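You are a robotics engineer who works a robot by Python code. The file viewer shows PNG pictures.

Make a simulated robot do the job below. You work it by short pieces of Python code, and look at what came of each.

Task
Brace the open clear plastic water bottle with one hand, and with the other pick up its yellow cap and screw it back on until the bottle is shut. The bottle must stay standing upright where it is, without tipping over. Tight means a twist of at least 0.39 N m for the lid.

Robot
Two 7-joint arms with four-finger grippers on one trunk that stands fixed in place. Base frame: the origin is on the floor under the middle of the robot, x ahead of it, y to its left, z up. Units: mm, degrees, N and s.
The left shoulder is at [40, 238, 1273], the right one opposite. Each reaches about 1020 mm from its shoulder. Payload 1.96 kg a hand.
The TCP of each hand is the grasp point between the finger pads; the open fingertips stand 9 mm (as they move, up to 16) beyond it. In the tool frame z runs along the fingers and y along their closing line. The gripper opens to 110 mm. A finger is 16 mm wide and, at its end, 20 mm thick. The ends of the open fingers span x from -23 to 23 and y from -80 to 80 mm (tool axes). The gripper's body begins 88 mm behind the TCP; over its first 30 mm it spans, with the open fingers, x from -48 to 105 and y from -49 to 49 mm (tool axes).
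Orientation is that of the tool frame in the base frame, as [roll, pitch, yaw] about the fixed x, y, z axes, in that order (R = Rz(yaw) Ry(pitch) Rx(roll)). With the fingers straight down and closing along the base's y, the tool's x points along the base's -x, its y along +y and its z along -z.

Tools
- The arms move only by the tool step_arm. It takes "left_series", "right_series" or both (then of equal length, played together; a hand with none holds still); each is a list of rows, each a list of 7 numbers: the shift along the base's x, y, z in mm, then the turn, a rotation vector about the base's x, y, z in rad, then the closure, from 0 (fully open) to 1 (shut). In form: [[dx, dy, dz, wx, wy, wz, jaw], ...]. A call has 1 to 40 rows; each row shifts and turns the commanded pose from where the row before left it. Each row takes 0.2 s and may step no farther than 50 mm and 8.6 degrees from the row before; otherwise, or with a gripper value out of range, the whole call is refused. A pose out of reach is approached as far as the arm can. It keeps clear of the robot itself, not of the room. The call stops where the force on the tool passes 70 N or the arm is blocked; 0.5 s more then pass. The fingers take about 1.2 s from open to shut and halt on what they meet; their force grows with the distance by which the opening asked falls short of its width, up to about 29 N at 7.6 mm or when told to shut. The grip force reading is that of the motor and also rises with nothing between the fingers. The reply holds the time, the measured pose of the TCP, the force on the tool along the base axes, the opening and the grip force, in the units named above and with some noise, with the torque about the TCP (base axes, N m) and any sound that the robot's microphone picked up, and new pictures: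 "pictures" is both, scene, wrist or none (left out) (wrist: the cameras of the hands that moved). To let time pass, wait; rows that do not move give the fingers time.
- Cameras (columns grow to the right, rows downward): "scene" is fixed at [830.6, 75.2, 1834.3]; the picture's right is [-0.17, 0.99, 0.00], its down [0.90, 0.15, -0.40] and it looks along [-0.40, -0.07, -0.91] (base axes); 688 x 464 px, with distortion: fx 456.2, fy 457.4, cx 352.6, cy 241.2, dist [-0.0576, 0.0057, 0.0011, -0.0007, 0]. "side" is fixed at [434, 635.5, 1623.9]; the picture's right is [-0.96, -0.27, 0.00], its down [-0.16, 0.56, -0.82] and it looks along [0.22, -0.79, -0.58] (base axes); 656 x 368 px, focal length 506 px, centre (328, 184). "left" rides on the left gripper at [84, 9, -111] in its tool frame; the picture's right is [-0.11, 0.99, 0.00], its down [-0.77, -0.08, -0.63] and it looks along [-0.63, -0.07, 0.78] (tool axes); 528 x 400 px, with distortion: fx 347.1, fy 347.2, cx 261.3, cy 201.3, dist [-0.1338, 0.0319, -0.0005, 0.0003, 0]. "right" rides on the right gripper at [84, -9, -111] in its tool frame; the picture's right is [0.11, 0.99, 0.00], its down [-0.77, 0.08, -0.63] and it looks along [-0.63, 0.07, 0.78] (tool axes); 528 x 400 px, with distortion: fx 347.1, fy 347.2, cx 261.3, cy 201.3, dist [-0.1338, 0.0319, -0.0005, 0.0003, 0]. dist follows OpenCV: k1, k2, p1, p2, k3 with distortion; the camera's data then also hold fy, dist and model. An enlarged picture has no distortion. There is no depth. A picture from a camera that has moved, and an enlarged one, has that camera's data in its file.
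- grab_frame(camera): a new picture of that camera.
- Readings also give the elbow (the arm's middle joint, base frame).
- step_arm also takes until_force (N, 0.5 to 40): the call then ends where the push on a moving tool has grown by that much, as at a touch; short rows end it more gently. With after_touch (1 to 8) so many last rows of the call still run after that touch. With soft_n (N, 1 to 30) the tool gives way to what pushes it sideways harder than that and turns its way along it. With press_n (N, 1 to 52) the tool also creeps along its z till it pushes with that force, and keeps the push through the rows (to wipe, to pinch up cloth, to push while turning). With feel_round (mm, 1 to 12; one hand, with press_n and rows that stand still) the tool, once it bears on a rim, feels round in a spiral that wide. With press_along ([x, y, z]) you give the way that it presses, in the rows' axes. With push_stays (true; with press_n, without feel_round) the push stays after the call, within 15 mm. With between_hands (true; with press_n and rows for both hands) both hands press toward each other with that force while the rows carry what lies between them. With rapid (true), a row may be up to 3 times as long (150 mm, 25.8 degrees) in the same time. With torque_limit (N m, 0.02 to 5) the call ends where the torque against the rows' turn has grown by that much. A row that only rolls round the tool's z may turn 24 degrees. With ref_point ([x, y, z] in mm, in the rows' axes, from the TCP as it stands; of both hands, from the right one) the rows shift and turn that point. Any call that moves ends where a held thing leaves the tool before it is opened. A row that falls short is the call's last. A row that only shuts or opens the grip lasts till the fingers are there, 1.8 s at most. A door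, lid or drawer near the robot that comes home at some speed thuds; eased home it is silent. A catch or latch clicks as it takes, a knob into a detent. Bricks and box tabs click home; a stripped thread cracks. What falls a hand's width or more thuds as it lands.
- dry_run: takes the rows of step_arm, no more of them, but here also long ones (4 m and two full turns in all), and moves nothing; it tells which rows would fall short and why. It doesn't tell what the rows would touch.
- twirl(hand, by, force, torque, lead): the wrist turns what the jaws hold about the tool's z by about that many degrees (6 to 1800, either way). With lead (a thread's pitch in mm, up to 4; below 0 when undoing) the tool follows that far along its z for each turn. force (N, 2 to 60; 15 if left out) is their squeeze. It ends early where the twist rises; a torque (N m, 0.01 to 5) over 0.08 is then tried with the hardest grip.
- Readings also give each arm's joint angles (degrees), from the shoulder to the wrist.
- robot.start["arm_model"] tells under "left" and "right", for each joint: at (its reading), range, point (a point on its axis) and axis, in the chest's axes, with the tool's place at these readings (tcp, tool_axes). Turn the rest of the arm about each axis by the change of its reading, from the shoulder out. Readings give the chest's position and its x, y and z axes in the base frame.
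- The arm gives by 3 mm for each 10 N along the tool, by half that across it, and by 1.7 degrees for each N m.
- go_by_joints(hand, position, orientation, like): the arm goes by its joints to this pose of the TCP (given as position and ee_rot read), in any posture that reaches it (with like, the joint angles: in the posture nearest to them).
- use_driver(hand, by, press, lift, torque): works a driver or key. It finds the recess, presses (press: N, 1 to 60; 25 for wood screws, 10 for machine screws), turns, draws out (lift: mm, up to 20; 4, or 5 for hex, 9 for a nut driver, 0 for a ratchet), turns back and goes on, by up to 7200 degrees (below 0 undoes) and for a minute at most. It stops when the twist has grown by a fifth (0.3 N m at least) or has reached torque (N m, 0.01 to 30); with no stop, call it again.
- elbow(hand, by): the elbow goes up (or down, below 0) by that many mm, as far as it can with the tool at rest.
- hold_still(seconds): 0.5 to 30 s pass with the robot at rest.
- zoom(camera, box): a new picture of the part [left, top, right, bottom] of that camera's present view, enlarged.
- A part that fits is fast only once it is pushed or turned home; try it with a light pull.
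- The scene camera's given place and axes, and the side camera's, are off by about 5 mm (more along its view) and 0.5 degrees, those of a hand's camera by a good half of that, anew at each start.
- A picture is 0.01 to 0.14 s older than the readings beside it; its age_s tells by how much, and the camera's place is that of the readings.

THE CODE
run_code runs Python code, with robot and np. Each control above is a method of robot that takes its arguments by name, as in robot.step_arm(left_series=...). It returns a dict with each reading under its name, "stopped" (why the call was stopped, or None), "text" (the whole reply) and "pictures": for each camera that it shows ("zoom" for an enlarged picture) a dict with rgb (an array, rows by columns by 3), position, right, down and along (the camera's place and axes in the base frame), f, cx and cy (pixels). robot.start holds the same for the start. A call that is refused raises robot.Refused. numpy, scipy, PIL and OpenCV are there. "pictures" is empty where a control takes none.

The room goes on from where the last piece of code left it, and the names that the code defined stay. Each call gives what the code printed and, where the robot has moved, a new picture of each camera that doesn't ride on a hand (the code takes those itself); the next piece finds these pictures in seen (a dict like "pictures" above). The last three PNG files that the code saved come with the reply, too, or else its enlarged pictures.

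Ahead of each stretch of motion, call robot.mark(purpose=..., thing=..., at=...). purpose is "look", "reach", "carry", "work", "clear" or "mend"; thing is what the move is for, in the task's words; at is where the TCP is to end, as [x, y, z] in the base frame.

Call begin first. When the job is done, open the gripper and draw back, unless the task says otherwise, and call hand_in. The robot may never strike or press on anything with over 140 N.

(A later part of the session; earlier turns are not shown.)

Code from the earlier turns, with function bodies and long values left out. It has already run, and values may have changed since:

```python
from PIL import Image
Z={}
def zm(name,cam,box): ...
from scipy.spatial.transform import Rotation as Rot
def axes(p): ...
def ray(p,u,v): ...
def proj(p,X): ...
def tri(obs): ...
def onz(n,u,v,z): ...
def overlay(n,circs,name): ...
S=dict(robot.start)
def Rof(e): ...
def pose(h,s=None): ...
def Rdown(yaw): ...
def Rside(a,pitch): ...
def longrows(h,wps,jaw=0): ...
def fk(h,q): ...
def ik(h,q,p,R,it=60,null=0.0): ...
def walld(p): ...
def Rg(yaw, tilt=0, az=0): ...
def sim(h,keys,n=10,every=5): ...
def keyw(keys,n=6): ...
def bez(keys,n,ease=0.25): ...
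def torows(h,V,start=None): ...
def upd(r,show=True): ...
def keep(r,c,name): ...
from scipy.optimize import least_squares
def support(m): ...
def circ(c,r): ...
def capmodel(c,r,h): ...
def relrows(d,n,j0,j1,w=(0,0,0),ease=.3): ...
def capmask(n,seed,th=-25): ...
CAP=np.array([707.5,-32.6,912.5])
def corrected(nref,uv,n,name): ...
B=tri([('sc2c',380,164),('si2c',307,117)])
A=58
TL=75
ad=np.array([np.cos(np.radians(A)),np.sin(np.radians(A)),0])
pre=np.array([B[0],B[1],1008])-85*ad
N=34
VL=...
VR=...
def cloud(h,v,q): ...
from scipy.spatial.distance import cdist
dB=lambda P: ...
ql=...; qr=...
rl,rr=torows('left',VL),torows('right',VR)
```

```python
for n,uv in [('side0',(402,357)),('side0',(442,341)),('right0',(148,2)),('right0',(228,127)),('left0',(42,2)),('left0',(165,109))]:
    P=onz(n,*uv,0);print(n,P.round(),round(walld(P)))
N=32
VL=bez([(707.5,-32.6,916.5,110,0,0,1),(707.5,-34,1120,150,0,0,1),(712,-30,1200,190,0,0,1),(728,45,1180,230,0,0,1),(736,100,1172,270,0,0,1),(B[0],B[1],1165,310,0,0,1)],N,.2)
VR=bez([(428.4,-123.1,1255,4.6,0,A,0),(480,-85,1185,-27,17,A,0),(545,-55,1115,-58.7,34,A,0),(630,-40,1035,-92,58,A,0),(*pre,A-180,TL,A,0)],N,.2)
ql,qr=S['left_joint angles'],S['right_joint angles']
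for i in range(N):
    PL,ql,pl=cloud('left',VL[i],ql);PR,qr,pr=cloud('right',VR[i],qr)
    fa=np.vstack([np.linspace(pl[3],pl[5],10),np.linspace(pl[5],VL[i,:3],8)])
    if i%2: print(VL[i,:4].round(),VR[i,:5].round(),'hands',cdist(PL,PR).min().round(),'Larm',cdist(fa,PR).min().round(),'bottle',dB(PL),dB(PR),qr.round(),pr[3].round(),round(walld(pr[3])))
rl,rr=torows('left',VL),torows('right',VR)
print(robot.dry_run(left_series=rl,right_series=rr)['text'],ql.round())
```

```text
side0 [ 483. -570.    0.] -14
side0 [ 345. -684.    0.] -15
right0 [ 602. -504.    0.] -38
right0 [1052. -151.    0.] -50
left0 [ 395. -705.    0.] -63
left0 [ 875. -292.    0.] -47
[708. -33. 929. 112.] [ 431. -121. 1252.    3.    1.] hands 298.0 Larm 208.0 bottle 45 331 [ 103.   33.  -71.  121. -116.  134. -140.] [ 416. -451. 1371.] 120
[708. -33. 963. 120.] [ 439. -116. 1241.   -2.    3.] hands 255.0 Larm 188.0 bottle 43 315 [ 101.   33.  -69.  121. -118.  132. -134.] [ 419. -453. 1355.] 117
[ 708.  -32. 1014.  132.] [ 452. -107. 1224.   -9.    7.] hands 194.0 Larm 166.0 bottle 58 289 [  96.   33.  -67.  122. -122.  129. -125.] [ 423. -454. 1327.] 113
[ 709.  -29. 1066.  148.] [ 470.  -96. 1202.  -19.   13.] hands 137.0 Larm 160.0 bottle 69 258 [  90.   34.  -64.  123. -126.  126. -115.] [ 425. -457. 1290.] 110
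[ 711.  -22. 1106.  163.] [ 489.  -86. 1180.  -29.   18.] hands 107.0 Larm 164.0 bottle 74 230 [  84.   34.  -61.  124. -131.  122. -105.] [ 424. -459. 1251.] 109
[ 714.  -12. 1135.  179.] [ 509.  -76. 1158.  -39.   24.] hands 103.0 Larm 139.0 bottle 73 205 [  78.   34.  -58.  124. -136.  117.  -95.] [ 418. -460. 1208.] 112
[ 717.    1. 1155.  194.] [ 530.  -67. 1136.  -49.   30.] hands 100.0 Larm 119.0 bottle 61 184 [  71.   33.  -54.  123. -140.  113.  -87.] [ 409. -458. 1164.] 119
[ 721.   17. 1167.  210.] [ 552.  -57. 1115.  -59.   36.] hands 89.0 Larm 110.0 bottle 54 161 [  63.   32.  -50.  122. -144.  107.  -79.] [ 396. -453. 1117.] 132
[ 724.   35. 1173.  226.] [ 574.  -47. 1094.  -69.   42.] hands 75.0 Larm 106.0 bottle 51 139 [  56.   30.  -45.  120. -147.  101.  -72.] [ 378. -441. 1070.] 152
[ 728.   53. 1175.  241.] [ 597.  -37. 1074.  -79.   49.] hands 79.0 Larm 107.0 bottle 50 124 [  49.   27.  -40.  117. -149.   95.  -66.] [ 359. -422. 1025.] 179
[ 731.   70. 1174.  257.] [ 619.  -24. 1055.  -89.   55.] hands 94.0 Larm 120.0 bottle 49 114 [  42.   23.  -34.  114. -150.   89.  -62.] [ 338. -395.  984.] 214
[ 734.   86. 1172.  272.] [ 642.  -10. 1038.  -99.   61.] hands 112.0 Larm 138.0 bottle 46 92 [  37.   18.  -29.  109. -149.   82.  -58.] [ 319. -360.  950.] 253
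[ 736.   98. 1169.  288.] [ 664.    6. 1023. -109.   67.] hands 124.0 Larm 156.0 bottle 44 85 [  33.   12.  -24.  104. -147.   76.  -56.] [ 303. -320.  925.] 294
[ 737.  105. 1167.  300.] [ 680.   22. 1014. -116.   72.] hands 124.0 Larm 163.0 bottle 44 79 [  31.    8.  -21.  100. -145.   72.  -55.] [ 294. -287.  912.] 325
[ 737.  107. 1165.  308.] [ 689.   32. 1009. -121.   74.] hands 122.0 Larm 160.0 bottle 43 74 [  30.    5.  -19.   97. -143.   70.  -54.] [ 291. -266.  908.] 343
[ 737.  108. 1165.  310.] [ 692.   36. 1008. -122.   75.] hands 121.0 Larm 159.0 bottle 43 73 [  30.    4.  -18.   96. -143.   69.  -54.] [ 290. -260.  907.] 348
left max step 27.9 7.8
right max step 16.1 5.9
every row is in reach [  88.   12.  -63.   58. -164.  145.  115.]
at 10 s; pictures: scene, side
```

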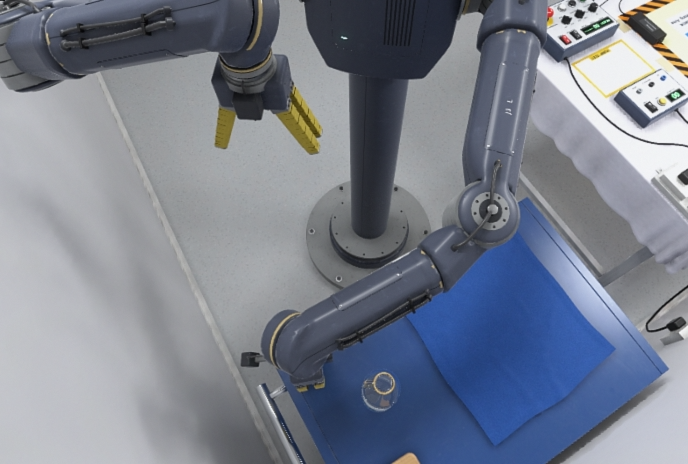

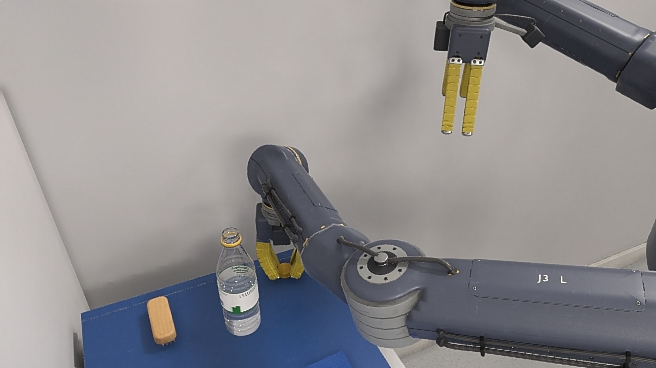

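```python
robot.mark(purpose='carry',thing='yellow cap',at=[float(B[0]),float(B[1]),1165])
r=upd(robot.step_arm(left_series=rl,right_series=rr,pictures='wrist'))
keep(r,'left','L7');keep(r,'right','R7');zm('si9','side',[170,170,350,350])
```

```text
time_s: 16.5
left_position: [738.9, 108.5, 1164.5]
left_ee_rot: [-179.8, 0.1, 129.7]
left_ft_force: [-0.4, 0.4, 0.3]
left_moment: [0.01, 0.03, -0.04]
left_gripper_width: 18.3
left_finger_force: 23.7
left_joint angles: [94.8, 14.6, -78.8, 58.5, -138.9, 129.2, 127.4]
left_elbow: [473.1, 319.3, 1313.3]
right_position: [693.4, 35.2, 1007.7]
right_ee_rot: [179.5, -75.0, 58.4]
right_ft_force: [-0.8, 0.1, -0.3]
right_moment: [-0.01, 0.01, -0.02]
right_gripper_width: 110.0
right_finger_force: 0.2
right_joint angles: [30.4, 4.2, -18.5, 95.6, -142.7, 69.0, -53.9]
right_elbow: [292.2, -258.0, 907.3]
left joints allow a turn about the tool's z of: [310.0, -50.0]
right joints allow a turn about the tool's z of: [80.0, -220.0]
chest position: [-0.1, 1.0, 1272.6]
chest axes: [[1.0, 0.0, 0.0], [0.0, 1.0, 0.0], [0.0, 0.0, 1.0]]
si9 (368, 656, 3) {'position': array([ 434. ,  635.5, 1623.9]), 'right': array([-0.963 , -0.2695,  0.    ]), 'down': array([-0.1555,  0.5556, -0.8168]), 'along': array([ 0.2201, -0.7866, -0.5769]), 'f': 1033.5, 'cx': 467.0, 'cy': 28.6, 'age_s': 0.07}
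at 17 s; pictures: scene, side, L7.png, R7.png, si9.png
```

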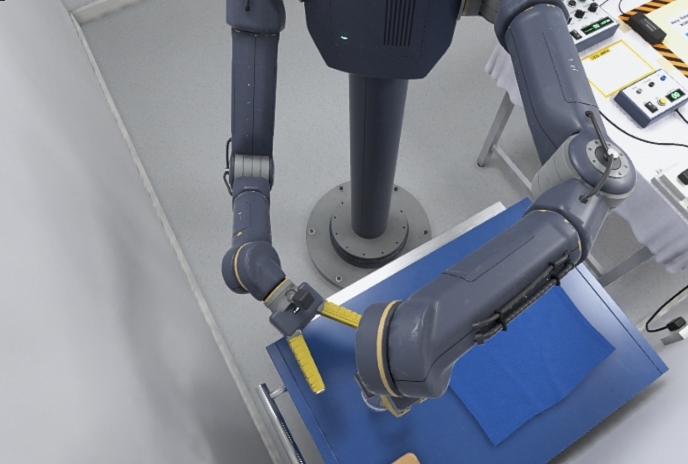

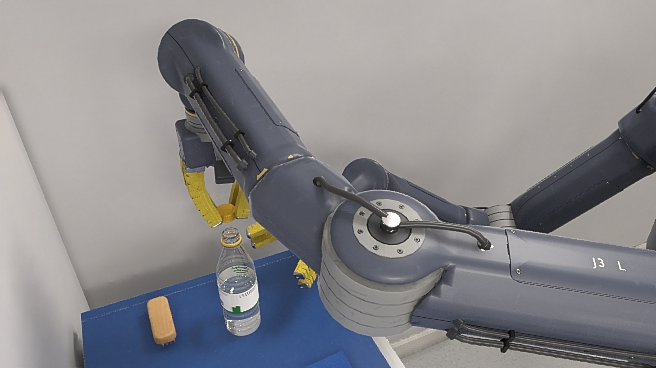

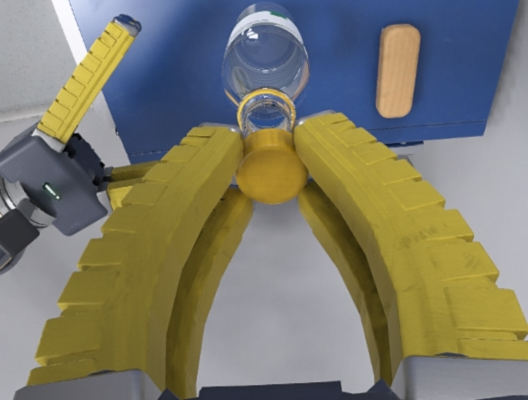

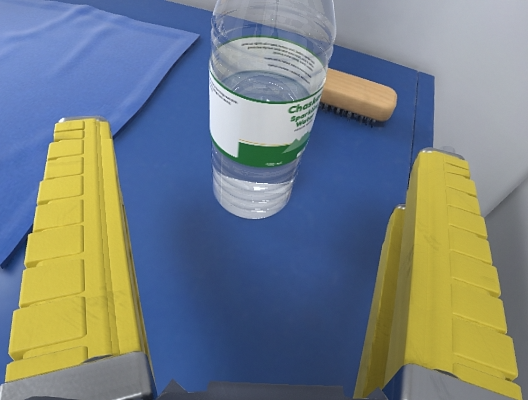

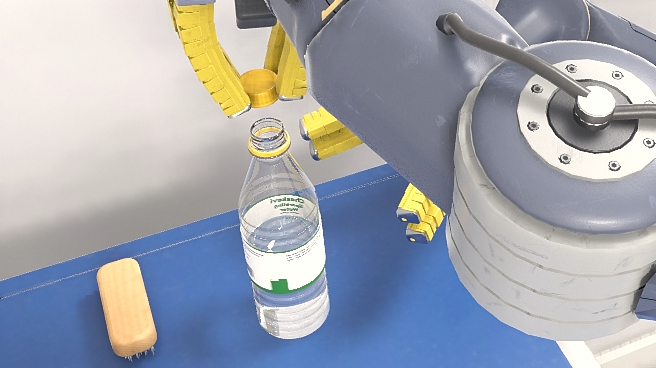

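```python
zm('R7z','right',[40,0,480,260]);zm('L7f','left',[190,70,350,210]);zm('si10','side',[195,195,265,255])
```

```text
R7z (399, 528, 3) {'position': array([ 641. ,  -32.8, 1117.8]), 'right': array([ 0.8583, -0.5022,  0.1056]), 'down': array([-0.3554, -0.7302, -0.5836]), 'along': array([ 0.3701,  0.4633, -0.8052]), 'f': 377.4, 'cx': 265.9, 'cy': 247.3, 'age_s': 0.052}
L7f (399, 528, 3) {'position': array([ 692.6,  178.6, 1276.3]), 'right': array([ 0.8326,  0.5538, -0.0027]), 'down': array([ 0.4302, -0.6437,  0.633 ]), 'along': array([ 0.3488, -0.5281, -0.7742]), 'f': 964.3, 'cx': 238.8, 'cy': 374.7, 'age_s': 0.051}
si10 (368, 656, 3) {'position': array([ 434. ,  635.5, 1623.9]), 'right': array([-0.963 , -0.2695,  0.    ]), 'down': array([-0.1555,  0.5556, -0.8168]), 'along': array([ 0.2201, -0.7866, -0.5769]), 'f': 3100.6, 'cx': 929.1, 'cy': -67.5, 'age_s': 0.07}
at 17 s; pictures: R7z.png, L7f.png, si10.png
```

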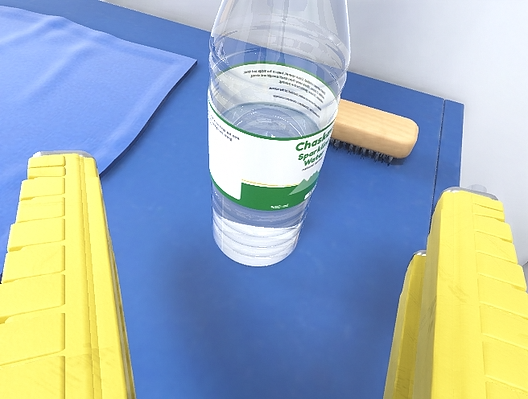

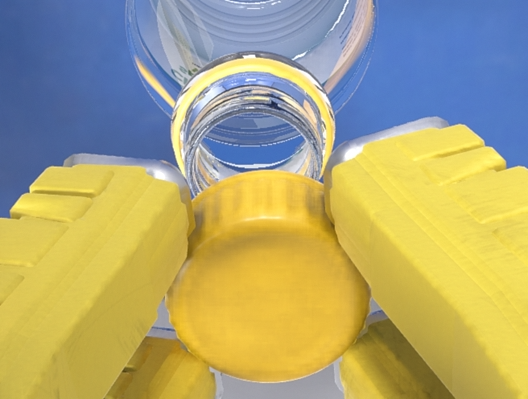

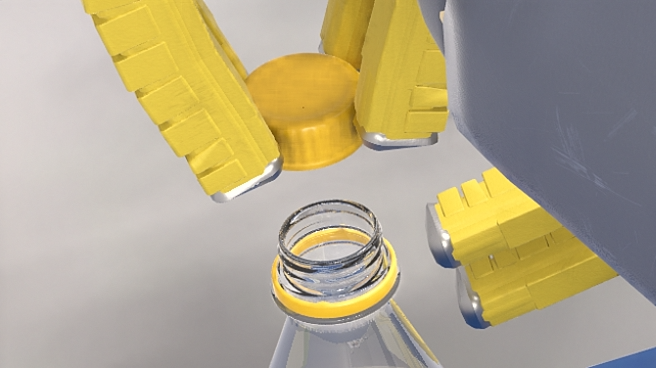

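```python
zm('R7b','right',[190,50,345,170]);zm('R7l','right',[40,100,140,175]);zm('R7r','right',[385,130,485,205])
p,R=pose('right');print(R.as_matrix().round(4))
def az(n,uv):
    o,d=ray(Z[n],*uv);return np.arctan2(d[1],d[0])
o=np.array(Z['R7z']['position'])
for l,rr_ in [((208,100),(338,105)),((209,165),(313,188))]:
    a1,a2=az('R7z',l),az('R7z',rr_);am=(a1+a2)/2;dist=np.linalg.norm(B[:2]-o[:2])
    c=o[:2]+dist*np.array([np.cos(am),np.sin(am)]);print(np.degrees([a1,a2]),'r',dist*np.sin((a1-a2)/2),c,R.inv().apply(np.r_[c,990]-p))
for uv,x in [((33,153),23),((95,158),23),((441,192),23),((499,197),23)]:
    o,d=ray(Z['R7z'],*uv);o=R.inv().apply(o-p);d=R.inv().apply(d);print(uv,(o+d*(x-o[0])/d[0]).round(1))
print(o)
```

```text
R7b (399, 528, 3) {'position': array([ 641. ,  -32.8, 1117.8]), 'right': array([ 0.8583, -0.5022,  0.1056]), 'down': array([-0.3554, -0.7302, -0.5836]), 'along': array([ 0.3701,  0.4633, -0.8052]), 'f': 1107.9, 'cx': 243.2, 'cy': 499.0, 'age_s': 0.052}
R7l (399, 528, 3) {'position': array([ 641. ,  -32.8, 1117.8]), 'right': array([ 0.8583, -0.5022,  0.1056]), 'down': array([-0.3554, -0.7302, -0.5836]), 'along': array([ 0.3701,  0.4633, -0.8052]), 'f': 1615.9, 'cx': 1102.5, 'cy': 513.7, 'age_s': 0.052}
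R7r (399, 528, 3) {'position': array([ 641. ,  -32.8, 1117.8]), 'right': array([ 0.8583, -0.5022,  0.1056]), 'down': array([-0.3554, -0.7302, -0.5836]), 'along': array([ 0.3701,  0.4633, -0.8052]), 'f': 1634.4, 'cx': -592.5, 'cy': 368.2, 'age_s': 0.052}
[[ 0.1356  0.8473  0.5135]
 [ 0.2204 -0.5311  0.8181]
 [ 0.9659  0.0023 -0.2588]]
[65.44014795 43.88921112] r 31.84451111628193 [739.51059123 106.14979224] [ 4.79691327  1.34384985 86.30488591]
[65.49860751 44.03205678] r 31.72128384154958 [739.26634355 106.32263321] [ 4.80189061  1.04510056 86.32085517]
(33, 153) [ 23.  -77.9   3.5]
(95, 158) [ 23.  -58.5   4.3]
(441, 192) [23.  60.1  4.4]
(499, 197) [23.  81.8  4.9]
[  84.25194049   -8.03080012 -111.03552033]
at 17 s; pictures: R7b.png, R7l.png, R7r.png
```

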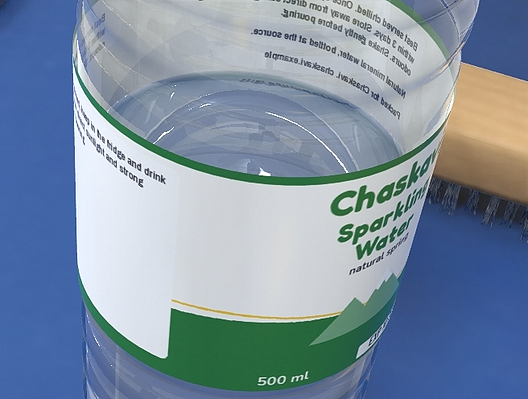

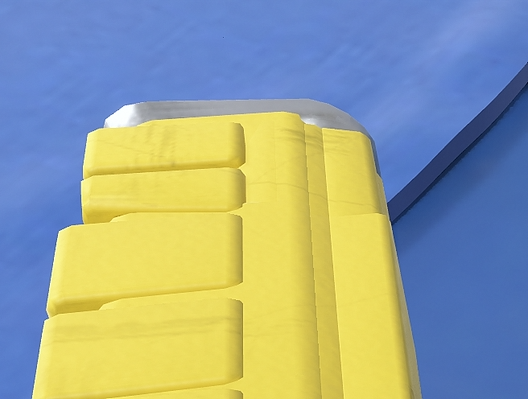

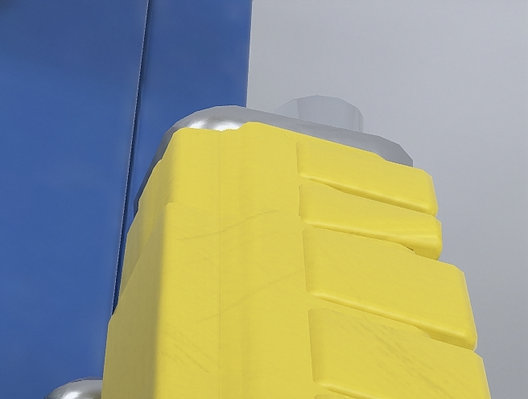

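```python
ys=[]
for n,uv in [('R7l',(242,217)),('R7r',(303,228)),('R7l',(242,299)),('R7r',(309,308))]:
    o,d=ray(Z[n],*uv);o=R.inv().apply(o-p);d=R.inv().apply(d);X=o+d*(23-o[0])/d[0];ys.append(X[1]);print(X.round(1))
yv=R.as_matrix()[:,1];fw=np.array([-yv[1],yv[0],0])
d=fw*94+yv*(1.2-np.mean(ys))+[0,0,-21];print(d,p+d)
robot.mark(purpose='reach',thing='water bottle',at=[float(x) for x in p+d])
rows=relrows(d,9,0,0)
for i,j in enumerate([0,0,0,0,.05,.12,.2,.27,.32]):rows[i][6]=j
r=upd(robot.step_arm(right_series=rows,pictures='wrist'))
keep(r,'right','R8');keep(robot.grab_frame(camera='left'),'left','L8');zm('si11','side',[190,200,310,345])
```

```text
[ 23.  -62.3 -10.1]
[23.  65.8 -9. ]
[ 23.  -58.2 -20.3]
[ 23.   61.6 -19.6]
[ 49.48299203  79.92286193 -21.00118535] [742.88299203 115.12286193 986.69881465]
time_s: 18.6
left_position: [739.0, 108.3, 1164.6]
left_ee_rot: [-179.9, 0.1, 129.6]
left_ft_force: [0.5, -0.5, 0.4]
left_moment: [0.0, 0.02, 0.04]
left_gripper_width: 18.3
left_finger_force: 23.3
left_joint angles: [94.8, 14.6, -78.8, 58.5, -138.9, 129.2, 127.3]
left_elbow: [473.1, 319.3, 1313.3]
right_position: [743.5, 115.9, 985.7]
right_ee_rot: [180.0, -75.3, 58.3]
right_ft_force: [-0.2, -0.9, -0.1]
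right_moment: [0.01, 0.03, -0.01]
right_gripper_width: 75.7
right_finger_force: 2.6
right_joint angles: [35.9, -4.5, -20.0, 78.9, -142.1, 60.9, -58.7]
right_elbow: [323.3, -194.1, 932.2]
right joints allow a turn about the tool's z of: [50.0, -220.0]
chest position: [0.0, 0.9, 1272.6]
chest axes: [[1.0, 0.0, -0.0001], [0.0, 1.0, 0.0], [0.0001, 0.0, 1.0]]
si11 (368, 656, 3) {'position': array([ 434. ,  635.5, 1623.9]), 'right': array([-0.963 , -0.2695,  0.    ]), 'down': array([-0.1555,  0.5556, -0.8168]), 'along': array([ 0.2201, -0.7866, -0.5769]), 'f': 1283.0, 'cx': 526.0, 'cy': -40.6, 'age_s': 0.044}
at 19 s; pictures: scene, side, R8.png, L8.png, si11.png
```

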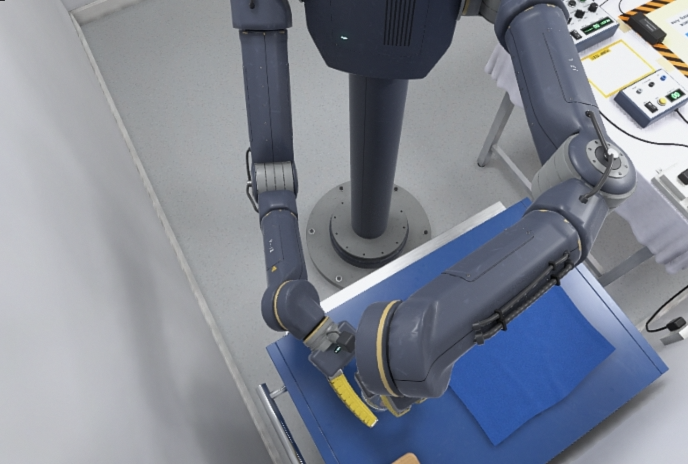

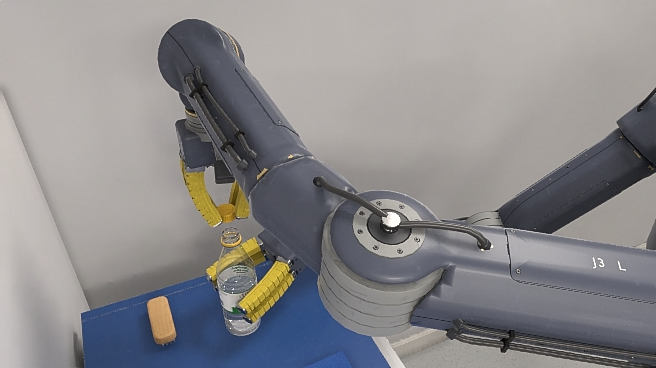

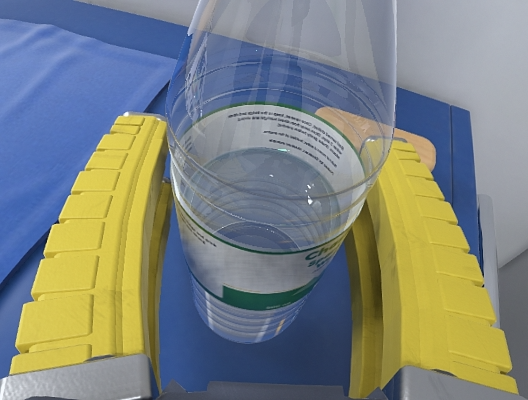

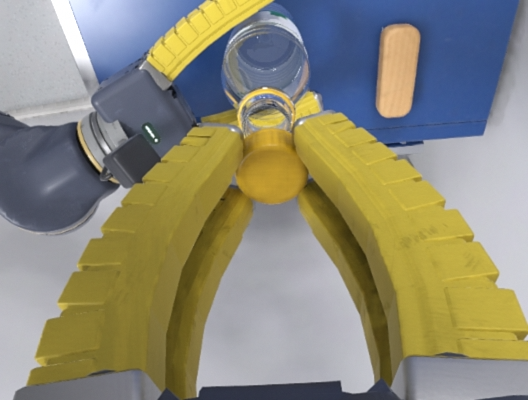

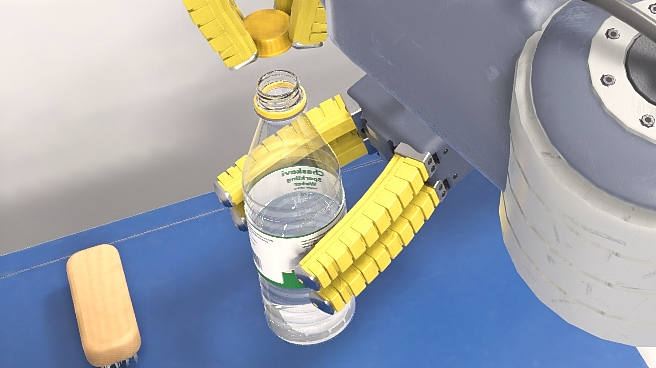

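```python
p,R=pose('right');o=np.array(Z['R8']['position'])
for l,rr_ in [((168,150),(383,168)),((176,208),(356,228))]:
    a1,a2=az('R8',l),az('R8',rr_);am=(a1+a2)/2;dist=31.8/np.sin((a1-a2)/2)
    c=o[:2]+dist*np.array([np.cos(am),np.sin(am)]);print(np.degrees([a1,a2]),c,R.inv().apply(np.r_[c,988]-p))
print(R.inv().apply(o-p))
zm('R8z','right',[130,90,430,350])
overlay('R8z',[((*c,z),31.8) for z in (905,955,1005)],'o1.png')
```

```text
[75.0383873  26.62808093] [738.48533169 107.13313139] [ -0.33672073   0.34020542 -10.34725871]
[75.33212821 24.97214614] [737.39106705 104.38310318] [ -1.07636413   0.85425476 -13.16661168]
[  83.74307602   -9.73880315 -111.90988755]
R8z (399, 528, 3) {'position': array([ 689.5,   47. , 1095.1]), 'right': array([ 0.8578, -0.5035,  0.1037]), 'down': array([-0.3567, -0.7281, -0.5854]), 'along': array([ 0.3702,  0.4651, -0.8041]), 'f': 505.7, 'cx': 233.9, 'cy': 169.6, 'age_s': 0.026}
at 19 s; pictures: R8z.png, o1.png
```

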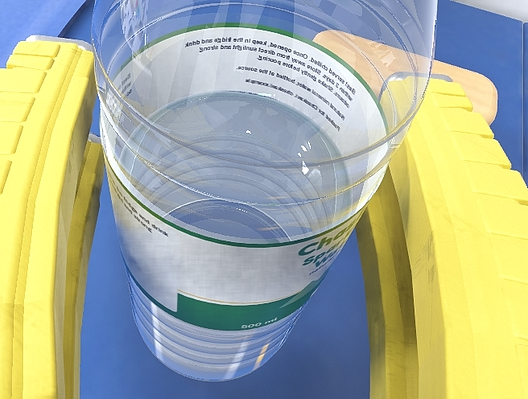

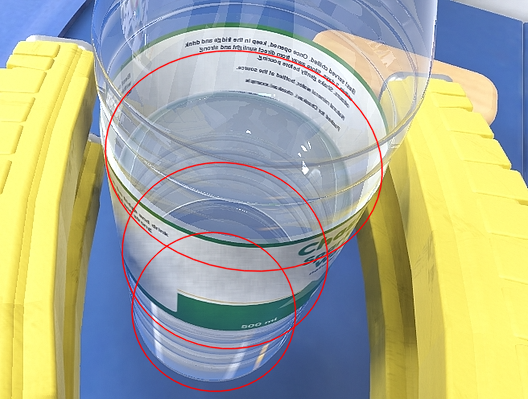

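```python
robot.mark(purpose='work',thing='water bottle',at=[float(x) for x in p])
r=upd(robot.step_arm(right_series=[[0,0,0,0,0,0,j] for j in (.36,.40,.435,.47,.47,.47)],pictures='wrist'))
zm('R9z','right',[130,90,430,350]);zm('L9f','left',[190,70,350,210]);zm('si12','side',[195,195,265,255])
```

```text
time_s: 21.3
left_position: [738.9, 108.3, 1164.5]
left_ee_rot: [-179.9, 0.1, 129.6]
left_ft_force: [1.1, -0.1, -0.4]
left_mean force: [-0.17, 0.05, -0.02]
left_moment: [0.0, 0.02, 0.01]
left_gripper_width: 18.2
left_finger_force: 23.2
left_joint angles: [94.8, 14.6, -78.8, 58.5, -138.9, 129.2, 127.3]
left_elbow: [473.1, 319.3, 1313.3]
right_position: [743.6, 114.9, 985.4]
right_ee_rot: [179.9, -75.3, 58.3]
right_ft_force: [-0.1, 0.3, 0.9]
right_mean force: [0.09, 0.12, -0.06]
right_moment: [0.01, 0.01, 0.01]
right_gripper_width: 59.7
right_finger_force: 4.7
right_joint angles: [35.8, -4.4, -20.0, 78.9, -142.0, 60.8, -58.8]
right_elbow: [320.5, -194.8, 935.2]
right joints allow a turn about the tool's z of: [50.0, -220.0]
chest position: [0.0, 0.9, 1272.6]
chest axes: [[1.0, 0.0, -0.0001], [0.0, 1.0, 0.0], [0.0001, 0.0, 1.0]]
R9z (399, 528, 3) {'position': array([ 689.7,   44.9, 1095.8]), 'right': array([ 0.8583, -0.5027,  0.1029]), 'down': array([-0.3562, -0.728 , -0.5858]), 'along': array([ 0.3694,  0.4661, -0.8039]), 'f': 505.7, 'cx': 233.9, 'cy': 169.6, 'age_s': 0.035}
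L9f (399, 528, 3) {'position': array([ 692.7,  178.5, 1276.4]), 'right': array([ 0.833 ,  0.5533, -0.0025]), 'down': array([ 0.4296, -0.644 ,  0.633 ]), 'along': array([ 0.3487, -0.5283, -0.7741]), 'f': 964.3, 'cx': 238.8, 'cy': 374.7, 'age_s': 0.034}
si12 (368, 656, 3) {'position': array([ 434. ,  635.5, 1623.9]), 'right': array([-0.963 , -0.2695,  0.    ]), 'down': array([-0.1555,  0.5556, -0.8168]), 'along': array([ 0.2201, -0.7866, -0.5769]), 'f': 3100.6, 'cx': 929.1, 'cy': -67.5, 'age_s': 0.086}
at 21 s; pictures: scene, side, R9z.png, L9f.png, si12.png
```

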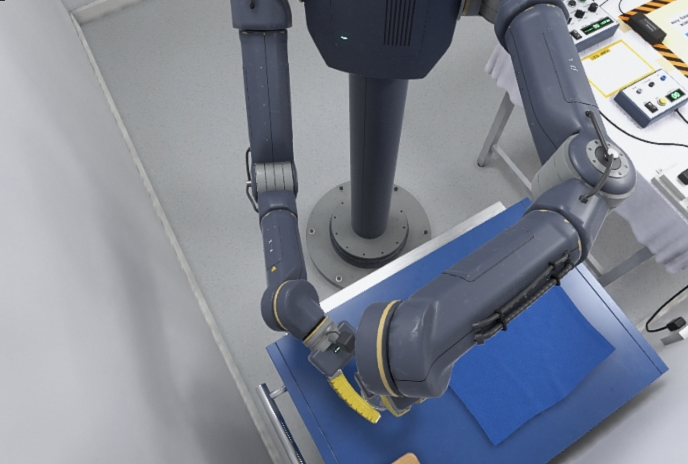

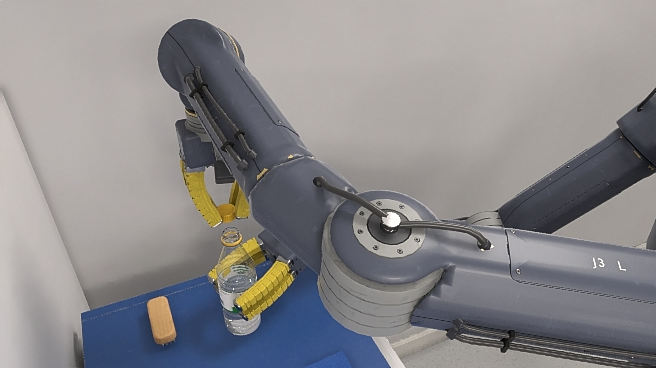

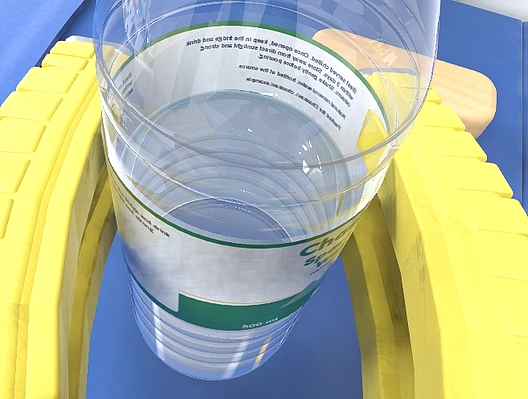

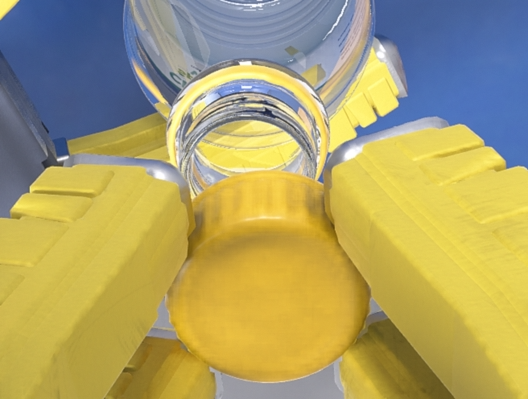

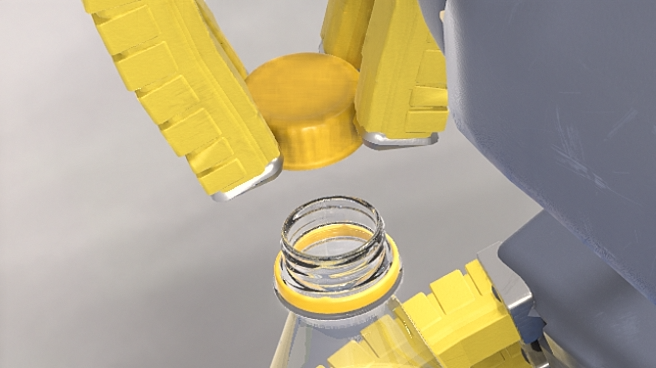

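```python
r=upd(robot.step_arm(right_series=[[0,0,0,0,0,0,.525]]*3,pictures='wrist'))
zm('R10z','right',[130,90,430,350]);zm('L10f','left',[220,75,320,160]);zm('si13','side',[205,200,255,252])
```

```text
time_s: 22.5
left_position: [738.9, 108.4, 1164.6]
left_ee_rot: [-179.9, 0.1, 129.6]
left_ft_force: [-0.3, -0.5, -1.0]
left_mean force: [0.05, 0.03, -0.04]
left_moment: [0.0, -0.03, 0.03]
left_gripper_width: 18.2
left_finger_force: 24.0
left_joint angles: [94.8, 14.6, -78.8, 58.5, -138.9, 129.2, 127.3]
left_elbow: [473.1, 319.3, 1313.3]
right_position: [743.7, 115.1, 985.3]
right_ee_rot: [179.7, -75.3, 58.2]
right_ft_force: [0.3, 0.9, -0.3]
right_mean force: [0.06, 0.17, 0.12]
right_moment: [0.0, -0.01, 0.04]
right_gripper_width: 59.8
right_finger_force: 23.8
right_joint angles: [35.8, -4.5, -20.0, 78.9, -141.9, 60.8, -58.8]
right_elbow: [320.5, -194.8, 935.2]
right joints allow a turn about the tool's z of: [50.0, -220.0]
chest position: [-0.1, 0.9, 1272.6]
chest axes: [[1.0, 0.0, 0.0], [0.0, 1.0, 0.0], [0.0, 0.0, 1.0]]
R10z (399, 528, 3) {'position': array([ 689.8,   45.1, 1095.6]), 'right': array([ 0.8583, -0.5027,  0.1032]), 'down': array([-0.3558, -0.7278, -0.5863]), 'along': array([ 0.3698,  0.4664, -0.8036]), 'f': 505.7, 'cx': 233.9, 'cy': 169.6, 'age_s': 0.039}
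L10f (399, 528, 3) {'position': array([ 692.6,  178.5, 1276.4]), 'right': array([ 0.833 ,  0.5533, -0.0024]), 'down': array([ 0.4296, -0.644 ,  0.6331]), 'along': array([ 0.3487, -0.5283, -0.7741]), 'f': 1582.9, 'cx': 223.3, 'cy': 587.9, 'age_s': 0.038}
si13 (368, 656, 3) {'position': array([ 434. ,  635.5, 1623.9]), 'right': array([-0.963 , -0.2695,  0.    ]), 'down': array([-0.1555,  0.5556, -0.8168]), 'along': array([ 0.2201, -0.7866, -0.5769]), 'f': 3577.6, 'cx': 1021.5, 'cy': -113.2, 'age_s': 0.09}
at 23 s; pictures: scene, side, R10z.png, L10f.png, si13.png
```

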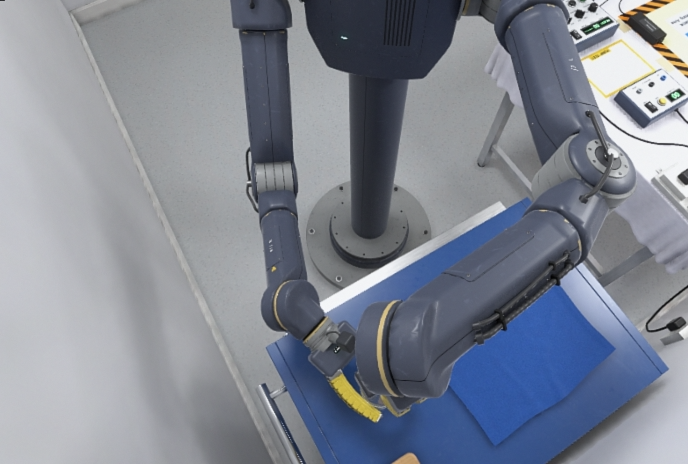

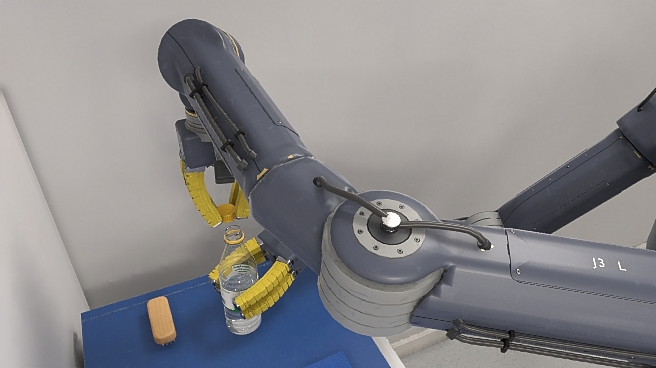

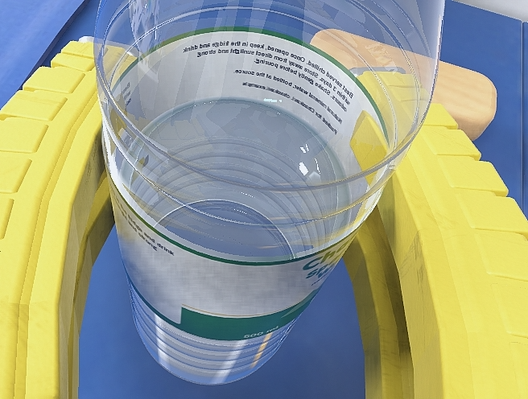

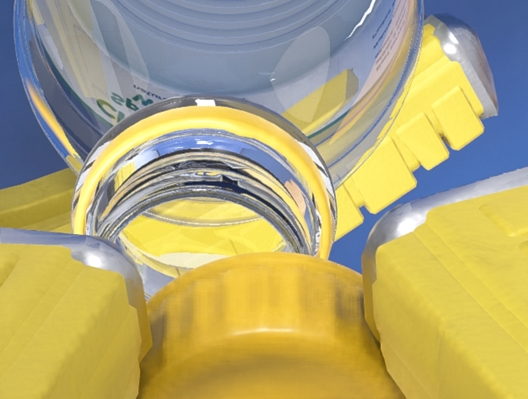

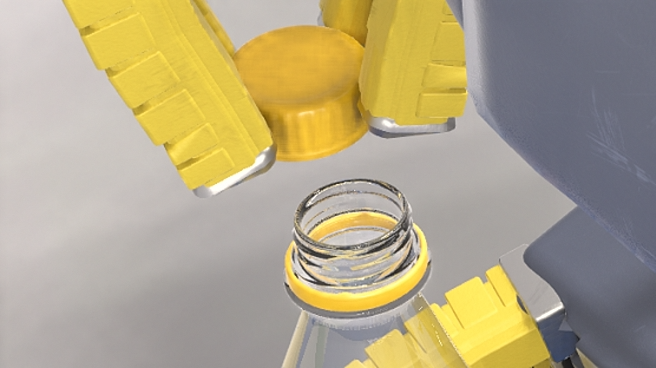

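```python
zm('si14','side',[190,200,310,345]);zm('L10g','left',[190,70,350,210]);zm('si15','side',[195,195,265,255])
m0=onz('si10',330,231,1114);m1=onz('si13',352.5,214.5,1114.7);print(m0,m1,m1-m0,fw)
a=np.hstack([Z['si11']['rgb'][270:360,240:380],Z['si14']['rgb'][270:360,240:380]])
Image.fromarray(a).resize((1120,360),Image.BICUBIC).save('o1.png')
Image.fromarray(np.hstack([Z['L7f']['rgb'][:220,100:400],Z['L10g']['rgb'][:220,100:400]])).resize((1200,440),Image.BICUBIC).save('o2.png')
```

```text
si14 (368, 656, 3) {'position': array([ 434. ,  635.5, 1623.9]), 'right': array([-0.963 , -0.2695,  0.    ]), 'down': array([-0.1555,  0.5556, -0.8168]), 'along': array([ 0.2201, -0.7866, -0.5769]), 'f': 1283.0, 'cx': 526.0, 'cy': -40.6, 'age_s': 0.09}
L10g (399, 528, 3) {'position': array([ 692.6,  178.5, 1276.4]), 'right': array([ 0.833 ,  0.5533, -0.0024]), 'down': array([ 0.4296, -0.644 ,  0.6331]), 'along': array([ 0.3487, -0.5283, -0.7741]), 'f': 964.3, 'cx': 238.8, 'cy': 374.7, 'age_s': 0.038}
si15 (368, 656, 3) {'position': array([ 434. ,  635.5, 1623.9]), 'right': array([-0.963 , -0.2695,  0.    ]), 'down': array([-0.1555,  0.5556, -0.8168]), 'along': array([ 0.2201, -0.7866, -0.5769]), 'f': 3100.6, 'cx': 929.1, 'cy': -67.5, 'age_s': 0.09}
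[ 738.29135242  105.79078183 1114.        ] [ 735.53874702  100.08004968 1114.7       ] [-2.7526054  -5.71073215  0.7       ] [0.53114532 0.84727773 0.        ]
at 23 s; pictures: si15.png, o1.png, o2.png
```

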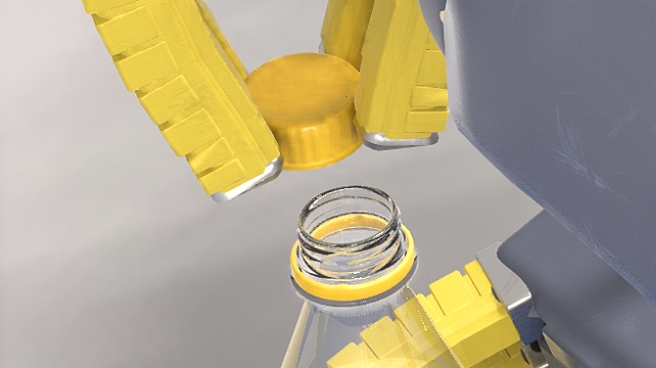

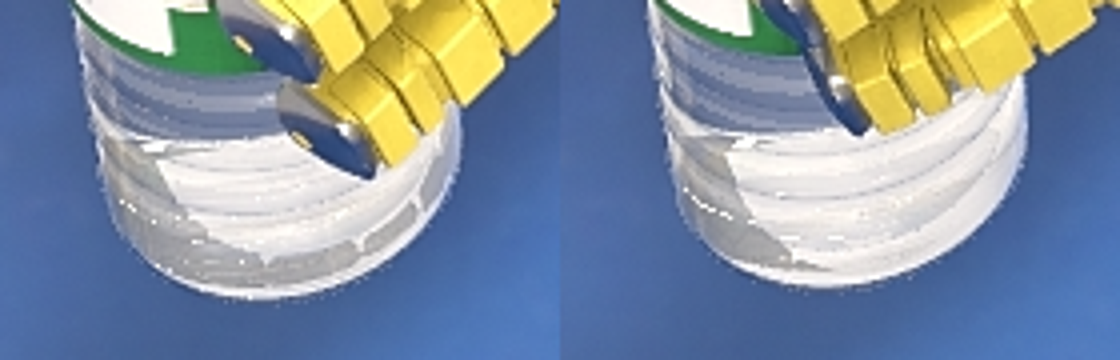

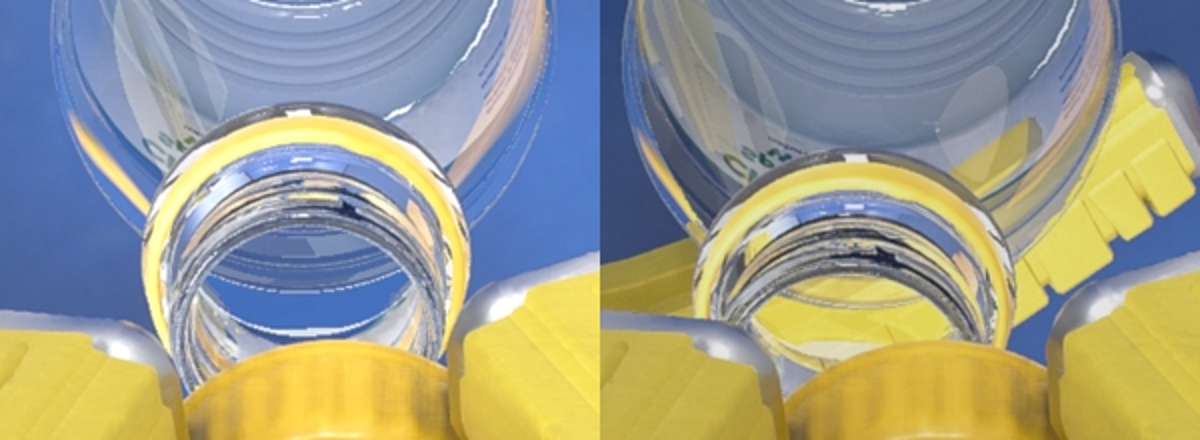

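```python
def fitcirc(n,pts,r,z0,c0=(738,106),free=None):
    # horizontal circle at height z0 through image points; returns centre & radius
    P=np.array([onz(n,u,v,z0)[:2] for u,v in pts])
    if r is None:
        f=least_squares(lambda x:np.linalg.norm(P-x[:2],axis=1)-x[2],[*c0,15]);return f.x,f.fun.std()
    f=least_squares(lambda x:np.linalg.norm(P-x,axis=1)-r,c0);return f.x,f.fun.std()
p,R=pose('left');print(p)
print('side cap top',onz('si13',299.5,68,p[2]-3.5),'bottom',fitcirc('si13',[(280,160),(305,162),(335,156),(355,145),(367,131)],15.7,p[2]-16.3))
print('hand cap',fitcirc('L7f',[(168,310),(180,342),(215,371),(265,383),(315,372),(345,350),(368,312)],None,p[2]-4.8),fitcirc('L7f',[(195,196),(220,178),(260,170),(300,174),(322,184)],15.7,p[2]-16.3))
for z in (1110,1112,1114,1116):
    print(z,'side mouth',onz('si10',330,231,z).round(1),'hand mouth',fitcirc('L7f',[(186,160),(192,138),(215,113),(252,103),(290,111),(313,133),(321,160)],None,z), 'scene',onz('sc2c',380,164,z).round(1))
for z in (1096,1098,1100,1102):
    print(z,'ring side',fitcirc('si10',[(272,280),(284,308),(325,325),(370,315),(395,292),(401,268)],None,z),'hand',fitcirc('L7f',[(170,135),(177,99),(208,63),(252,51),(296,61),(327,94),(336,130)],None,z))
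```

```text
[ 738.9  108.4 1164.6]
side cap top [ 738.33145175  108.50401373 1161.1       ] bottom (array([738.98339521, 108.3349483 ]), np.float64(0.42110034484230097))
hand cap (array([741.28465792, 112.48970105,  14.80313401]), np.float64(0.10730010186709929)) (array([740.96134569, 112.73368727]), np.float64(0.11122861657705695))
1110 side mouth [ 740.7  101.6 1110. ] hand mouth (array([741.67128995, 109.05565478,  12.83514735]), np.float64(0.08124733393738565)) scene [ 737.8  108.2 1110. ]
1112 side mouth [ 739.5  103.7 1112. ] hand mouth (array([741.08113614, 109.89202695,  12.68078599]), np.float64(0.08027021627126105)) scene [ 738.   108.1 1112. ]
1114 side mouth [ 738.3  105.8 1114. ] hand mouth (array([740.49098232, 110.72839911,  12.52642462]), np.float64(0.07929309860515717)) scene [ 738.3  108.  1114. ]
1116 side mouth [ 737.1  107.9 1116. ] hand mouth (array([739.9008285 , 111.56477127,  12.37206326]), np.float64(0.07831598093904528)) scene [ 738.5  107.9 1116. ]
1096 ring side (array([739.17185536, 104.34064813,  16.28066131]), np.float64(0.3635565876196468)) hand (array([741.45481291, 109.37348012,  16.58649253]), np.float64(0.08252746945198801))
1098 ring side (array([738.01568334, 106.35299531,  16.2189811 ]), np.float64(0.362179218467877)) hand (array([740.91288487, 110.14138384,  16.40250482]), np.float64(0.08161202331276748))
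1100 ring side (array([736.85950928, 108.36534506,  16.15729951]), np.float64(0.3608018493161371)) hand (array([740.37095682, 110.90928756,  16.21851709]), np.float64(0.08069657717353144))
1102 ring side (array([735.70333679, 110.37769275,  16.095619  ]), np.float64(0.3594244801640674)) hand (array([739.8290288 , 111.67719124,  16.0345294 ]), np.float64(0.0797811310342888))
at 23 s; pictures: none, as the robot has not moved
```

```python
th=np.radians(1.3)
rr=relrows(fw*1.95+[0,0,-.8],5,.525,.525,w=np.cross([0,0,1],fw)*th)
rl=relrows(np.array([737.2,105.6,1139.5])-p,5,1,1,w=(Rg(328)*R.inv()).as_rotvec())
robot.mark(purpose='carry',thing='yellow cap',at=[737.2,105.6,1139.5])
r=upd(robot.step_arm(left_series=rl,right_series=rr,pictures='wrist'))
zm('si16','side',[190,200,310,345]);zm('R11z','right',[130,90,430,350]);zm('L11','left',[190,70,350,210]);zm('si17','side',[195,195,265,255])
```

```text
time_s: 24.0
left_position: [734.4, 104.8, 1139.1]
left_ee_rot: [-179.9, 0.2, 148.2]
left_ft_force: [-0.8, 0.3, -0.2]
left_moment: [0.0, -0.02, -0.01]
left_gripper_width: 18.2
left_finger_force: 23.5
left_joint angles: [91.2, 14.8, -75.6, 60.7, -143.1, 129.8, 146.8]
left_elbow: [473.7, 318.1, 1290.8]
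right_position: [743.4, 117.4, 984.8]
right_ee_rot: [-179.7, -73.9, 57.9]
right_ft_force: [0.3, 0.5, 0.2]
right_moment: [0.04, 0.03, -0.02]
right_gripper_width: 59.8
right_finger_force: 24.4
right_joint angles: [36.4, -4.3, -20.8, 79.0, -143.5, 61.8, -57.3]
right_elbow: [326.6, -192.3, 934.6]
left joints allow a turn about the tool's z of: [330.0, -30.0]
right joints allow a turn about the tool's z of: [50.0, -230.0]
chest position: [0.0, 0.9, 1272.6]
chest axes: [[1.0, 0.0, -0.0001], [0.0, 1.0, 0.0], [0.0001, 0.0, 1.0]]
si16 (368, 656, 3) {'position': array([ 434. ,  635.5, 1623.9]), 'right': array([-0.963 , -0.2695,  0.    ]), 'down': array([-0.1555,  0.5556, -0.8168]), 'along': array([ 0.2201, -0.7866, -0.5769]), 'f': 1283.0, 'cx': 526.0, 'cy': -40.6, 'age_s': 0.078}
R11z (399, 528, 3) {'position': array([ 691.7,   49.2, 1097.1]), 'right': array([ 0.8601, -0.5   ,  0.1014]), 'down': array([-0.3628, -0.7392, -0.5673]), 'along': array([ 0.3586,  0.4511, -0.8173]), 'f': 505.7, 'cx': 233.9, 'cy': 169.6, 'age_s': 0.027}
L11 (399, 528, 3) {'position': array([ 668.8,  154.6, 1250. ]), 'right': array([ 0.6133,  0.7898, -0.0027]), 'down': array([ 0.6134, -0.4741,  0.6318]), 'along': array([ 0.4977, -0.3892, -0.7752]), 'f': 964.3, 'cx': 238.8, 'cy': 374.7, 'age_s': 0.026}
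si17 (368, 656, 3) {'position': array([ 434. ,  635.5, 1623.9]), 'right': array([-0.963 , -0.2695,  0.    ]), 'down': array([-0.1555,  0.5556, -0.8168]), 'along': array([ 0.2201, -0.7866, -0.5769]), 'f': 3100.6, 'cx': 929.1, 'cy': -67.5, 'age_s': 0.078}
at 24 s; pictures: scene, side, R11z.png, L11.png, si17.png
```

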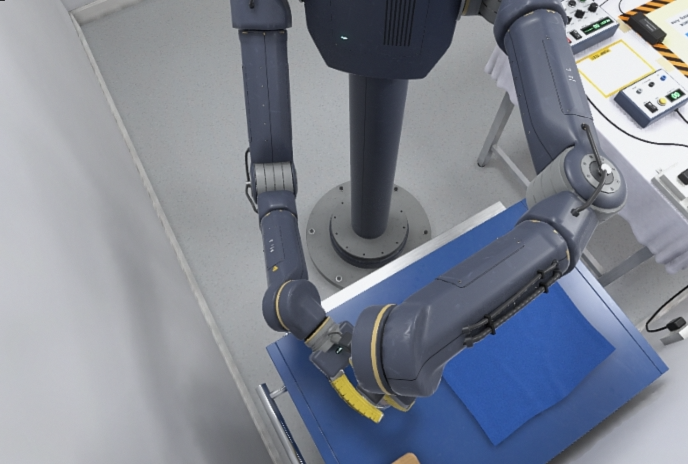

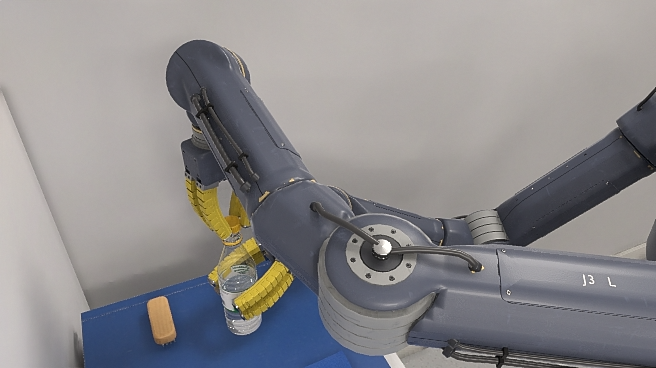

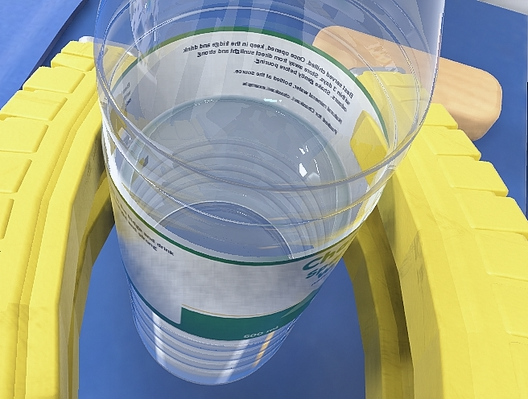

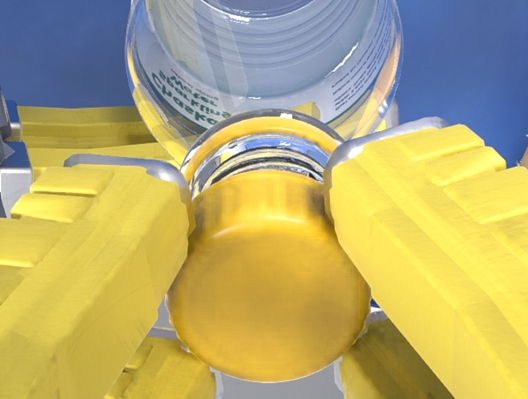

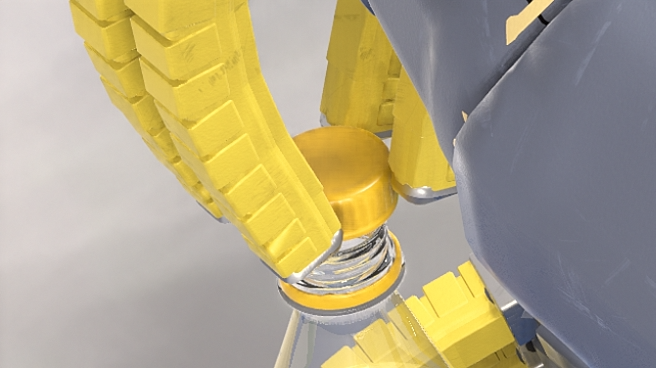

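```python
p,R=pose('left')
print('side cap',fitcirc('si17',[(345,240),(368,235),(386,222),(397,203)],15.7,p[2]-16.3), fitcirc('si17',[(296,136),(315,128),(340,125),(365,129),(385,144)],15.0,p[2]-4.5))
print('side ring',fitcirc('si17',[(278,280),(290,305),(331,316),(376,305),(400,283),(406,262)],16.2,1099))
print('hand cap',fitcirc('L11',[(168,310),(180,342),(215,371),(265,383),(315,372),(345,350),(368,312)],None,p[2]-4.8),fitcirc('L11',[(195,196),(220,178),(260,170),(300,174),(322,184)],15.7,p[2]-16.3))
print('hand ring',fitcirc('L11',[(181,168),(195,141),(222,119),(262,109),(300,113),(328,127),(342,141)],None,1098))
zm('si18','side',[215,222,252,252]);zm('L12','left',[230,90,310,150])
```

```text
side cap (array([736.4621565 , 104.27657273]), np.float64(0.3377988002085061)) (array([736.88697436, 103.72629032]), np.float64(0.1877057955165457))
side ring (array([737.6541596 , 104.26577281]), np.float64(0.20552156774841046))
hand cap (array([735.28659889, 107.88901222,  14.68770128]), np.float64(0.1058041159018153)) (array([735.06979753, 107.9079609 ]), np.float64(0.11548310328031404))
hand ring (array([737.055487  , 107.52409404,  16.01097176]), np.float64(0.0849534998948706))
si18 (368, 656, 3) {'position': array([ 434. ,  635.5, 1623.9]), 'right': array([-0.963 , -0.2695,  0.    ]), 'down': array([-0.1555,  0.5556, -0.8168]), 'along': array([ 0.2201, -0.7866, -0.5769]), 'f': 6201.2, 'cx': 1487.2, 'cy': -466.1, 'age_s': 0.078}
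L12 (399, 528, 3) {'position': array([ 668.8,  154.6, 1250. ]), 'right': array([ 0.6133,  0.7898, -0.0027]), 'down': array([ 0.6134, -0.4741,  0.6318]), 'along': array([ 0.4977, -0.3892, -0.7752]), 'f': 2250.5, 'cx': 206.5, 'cy': 732.9, 'age_s': 0.026}
at 24 s; pictures: si18.png, L12.png
```

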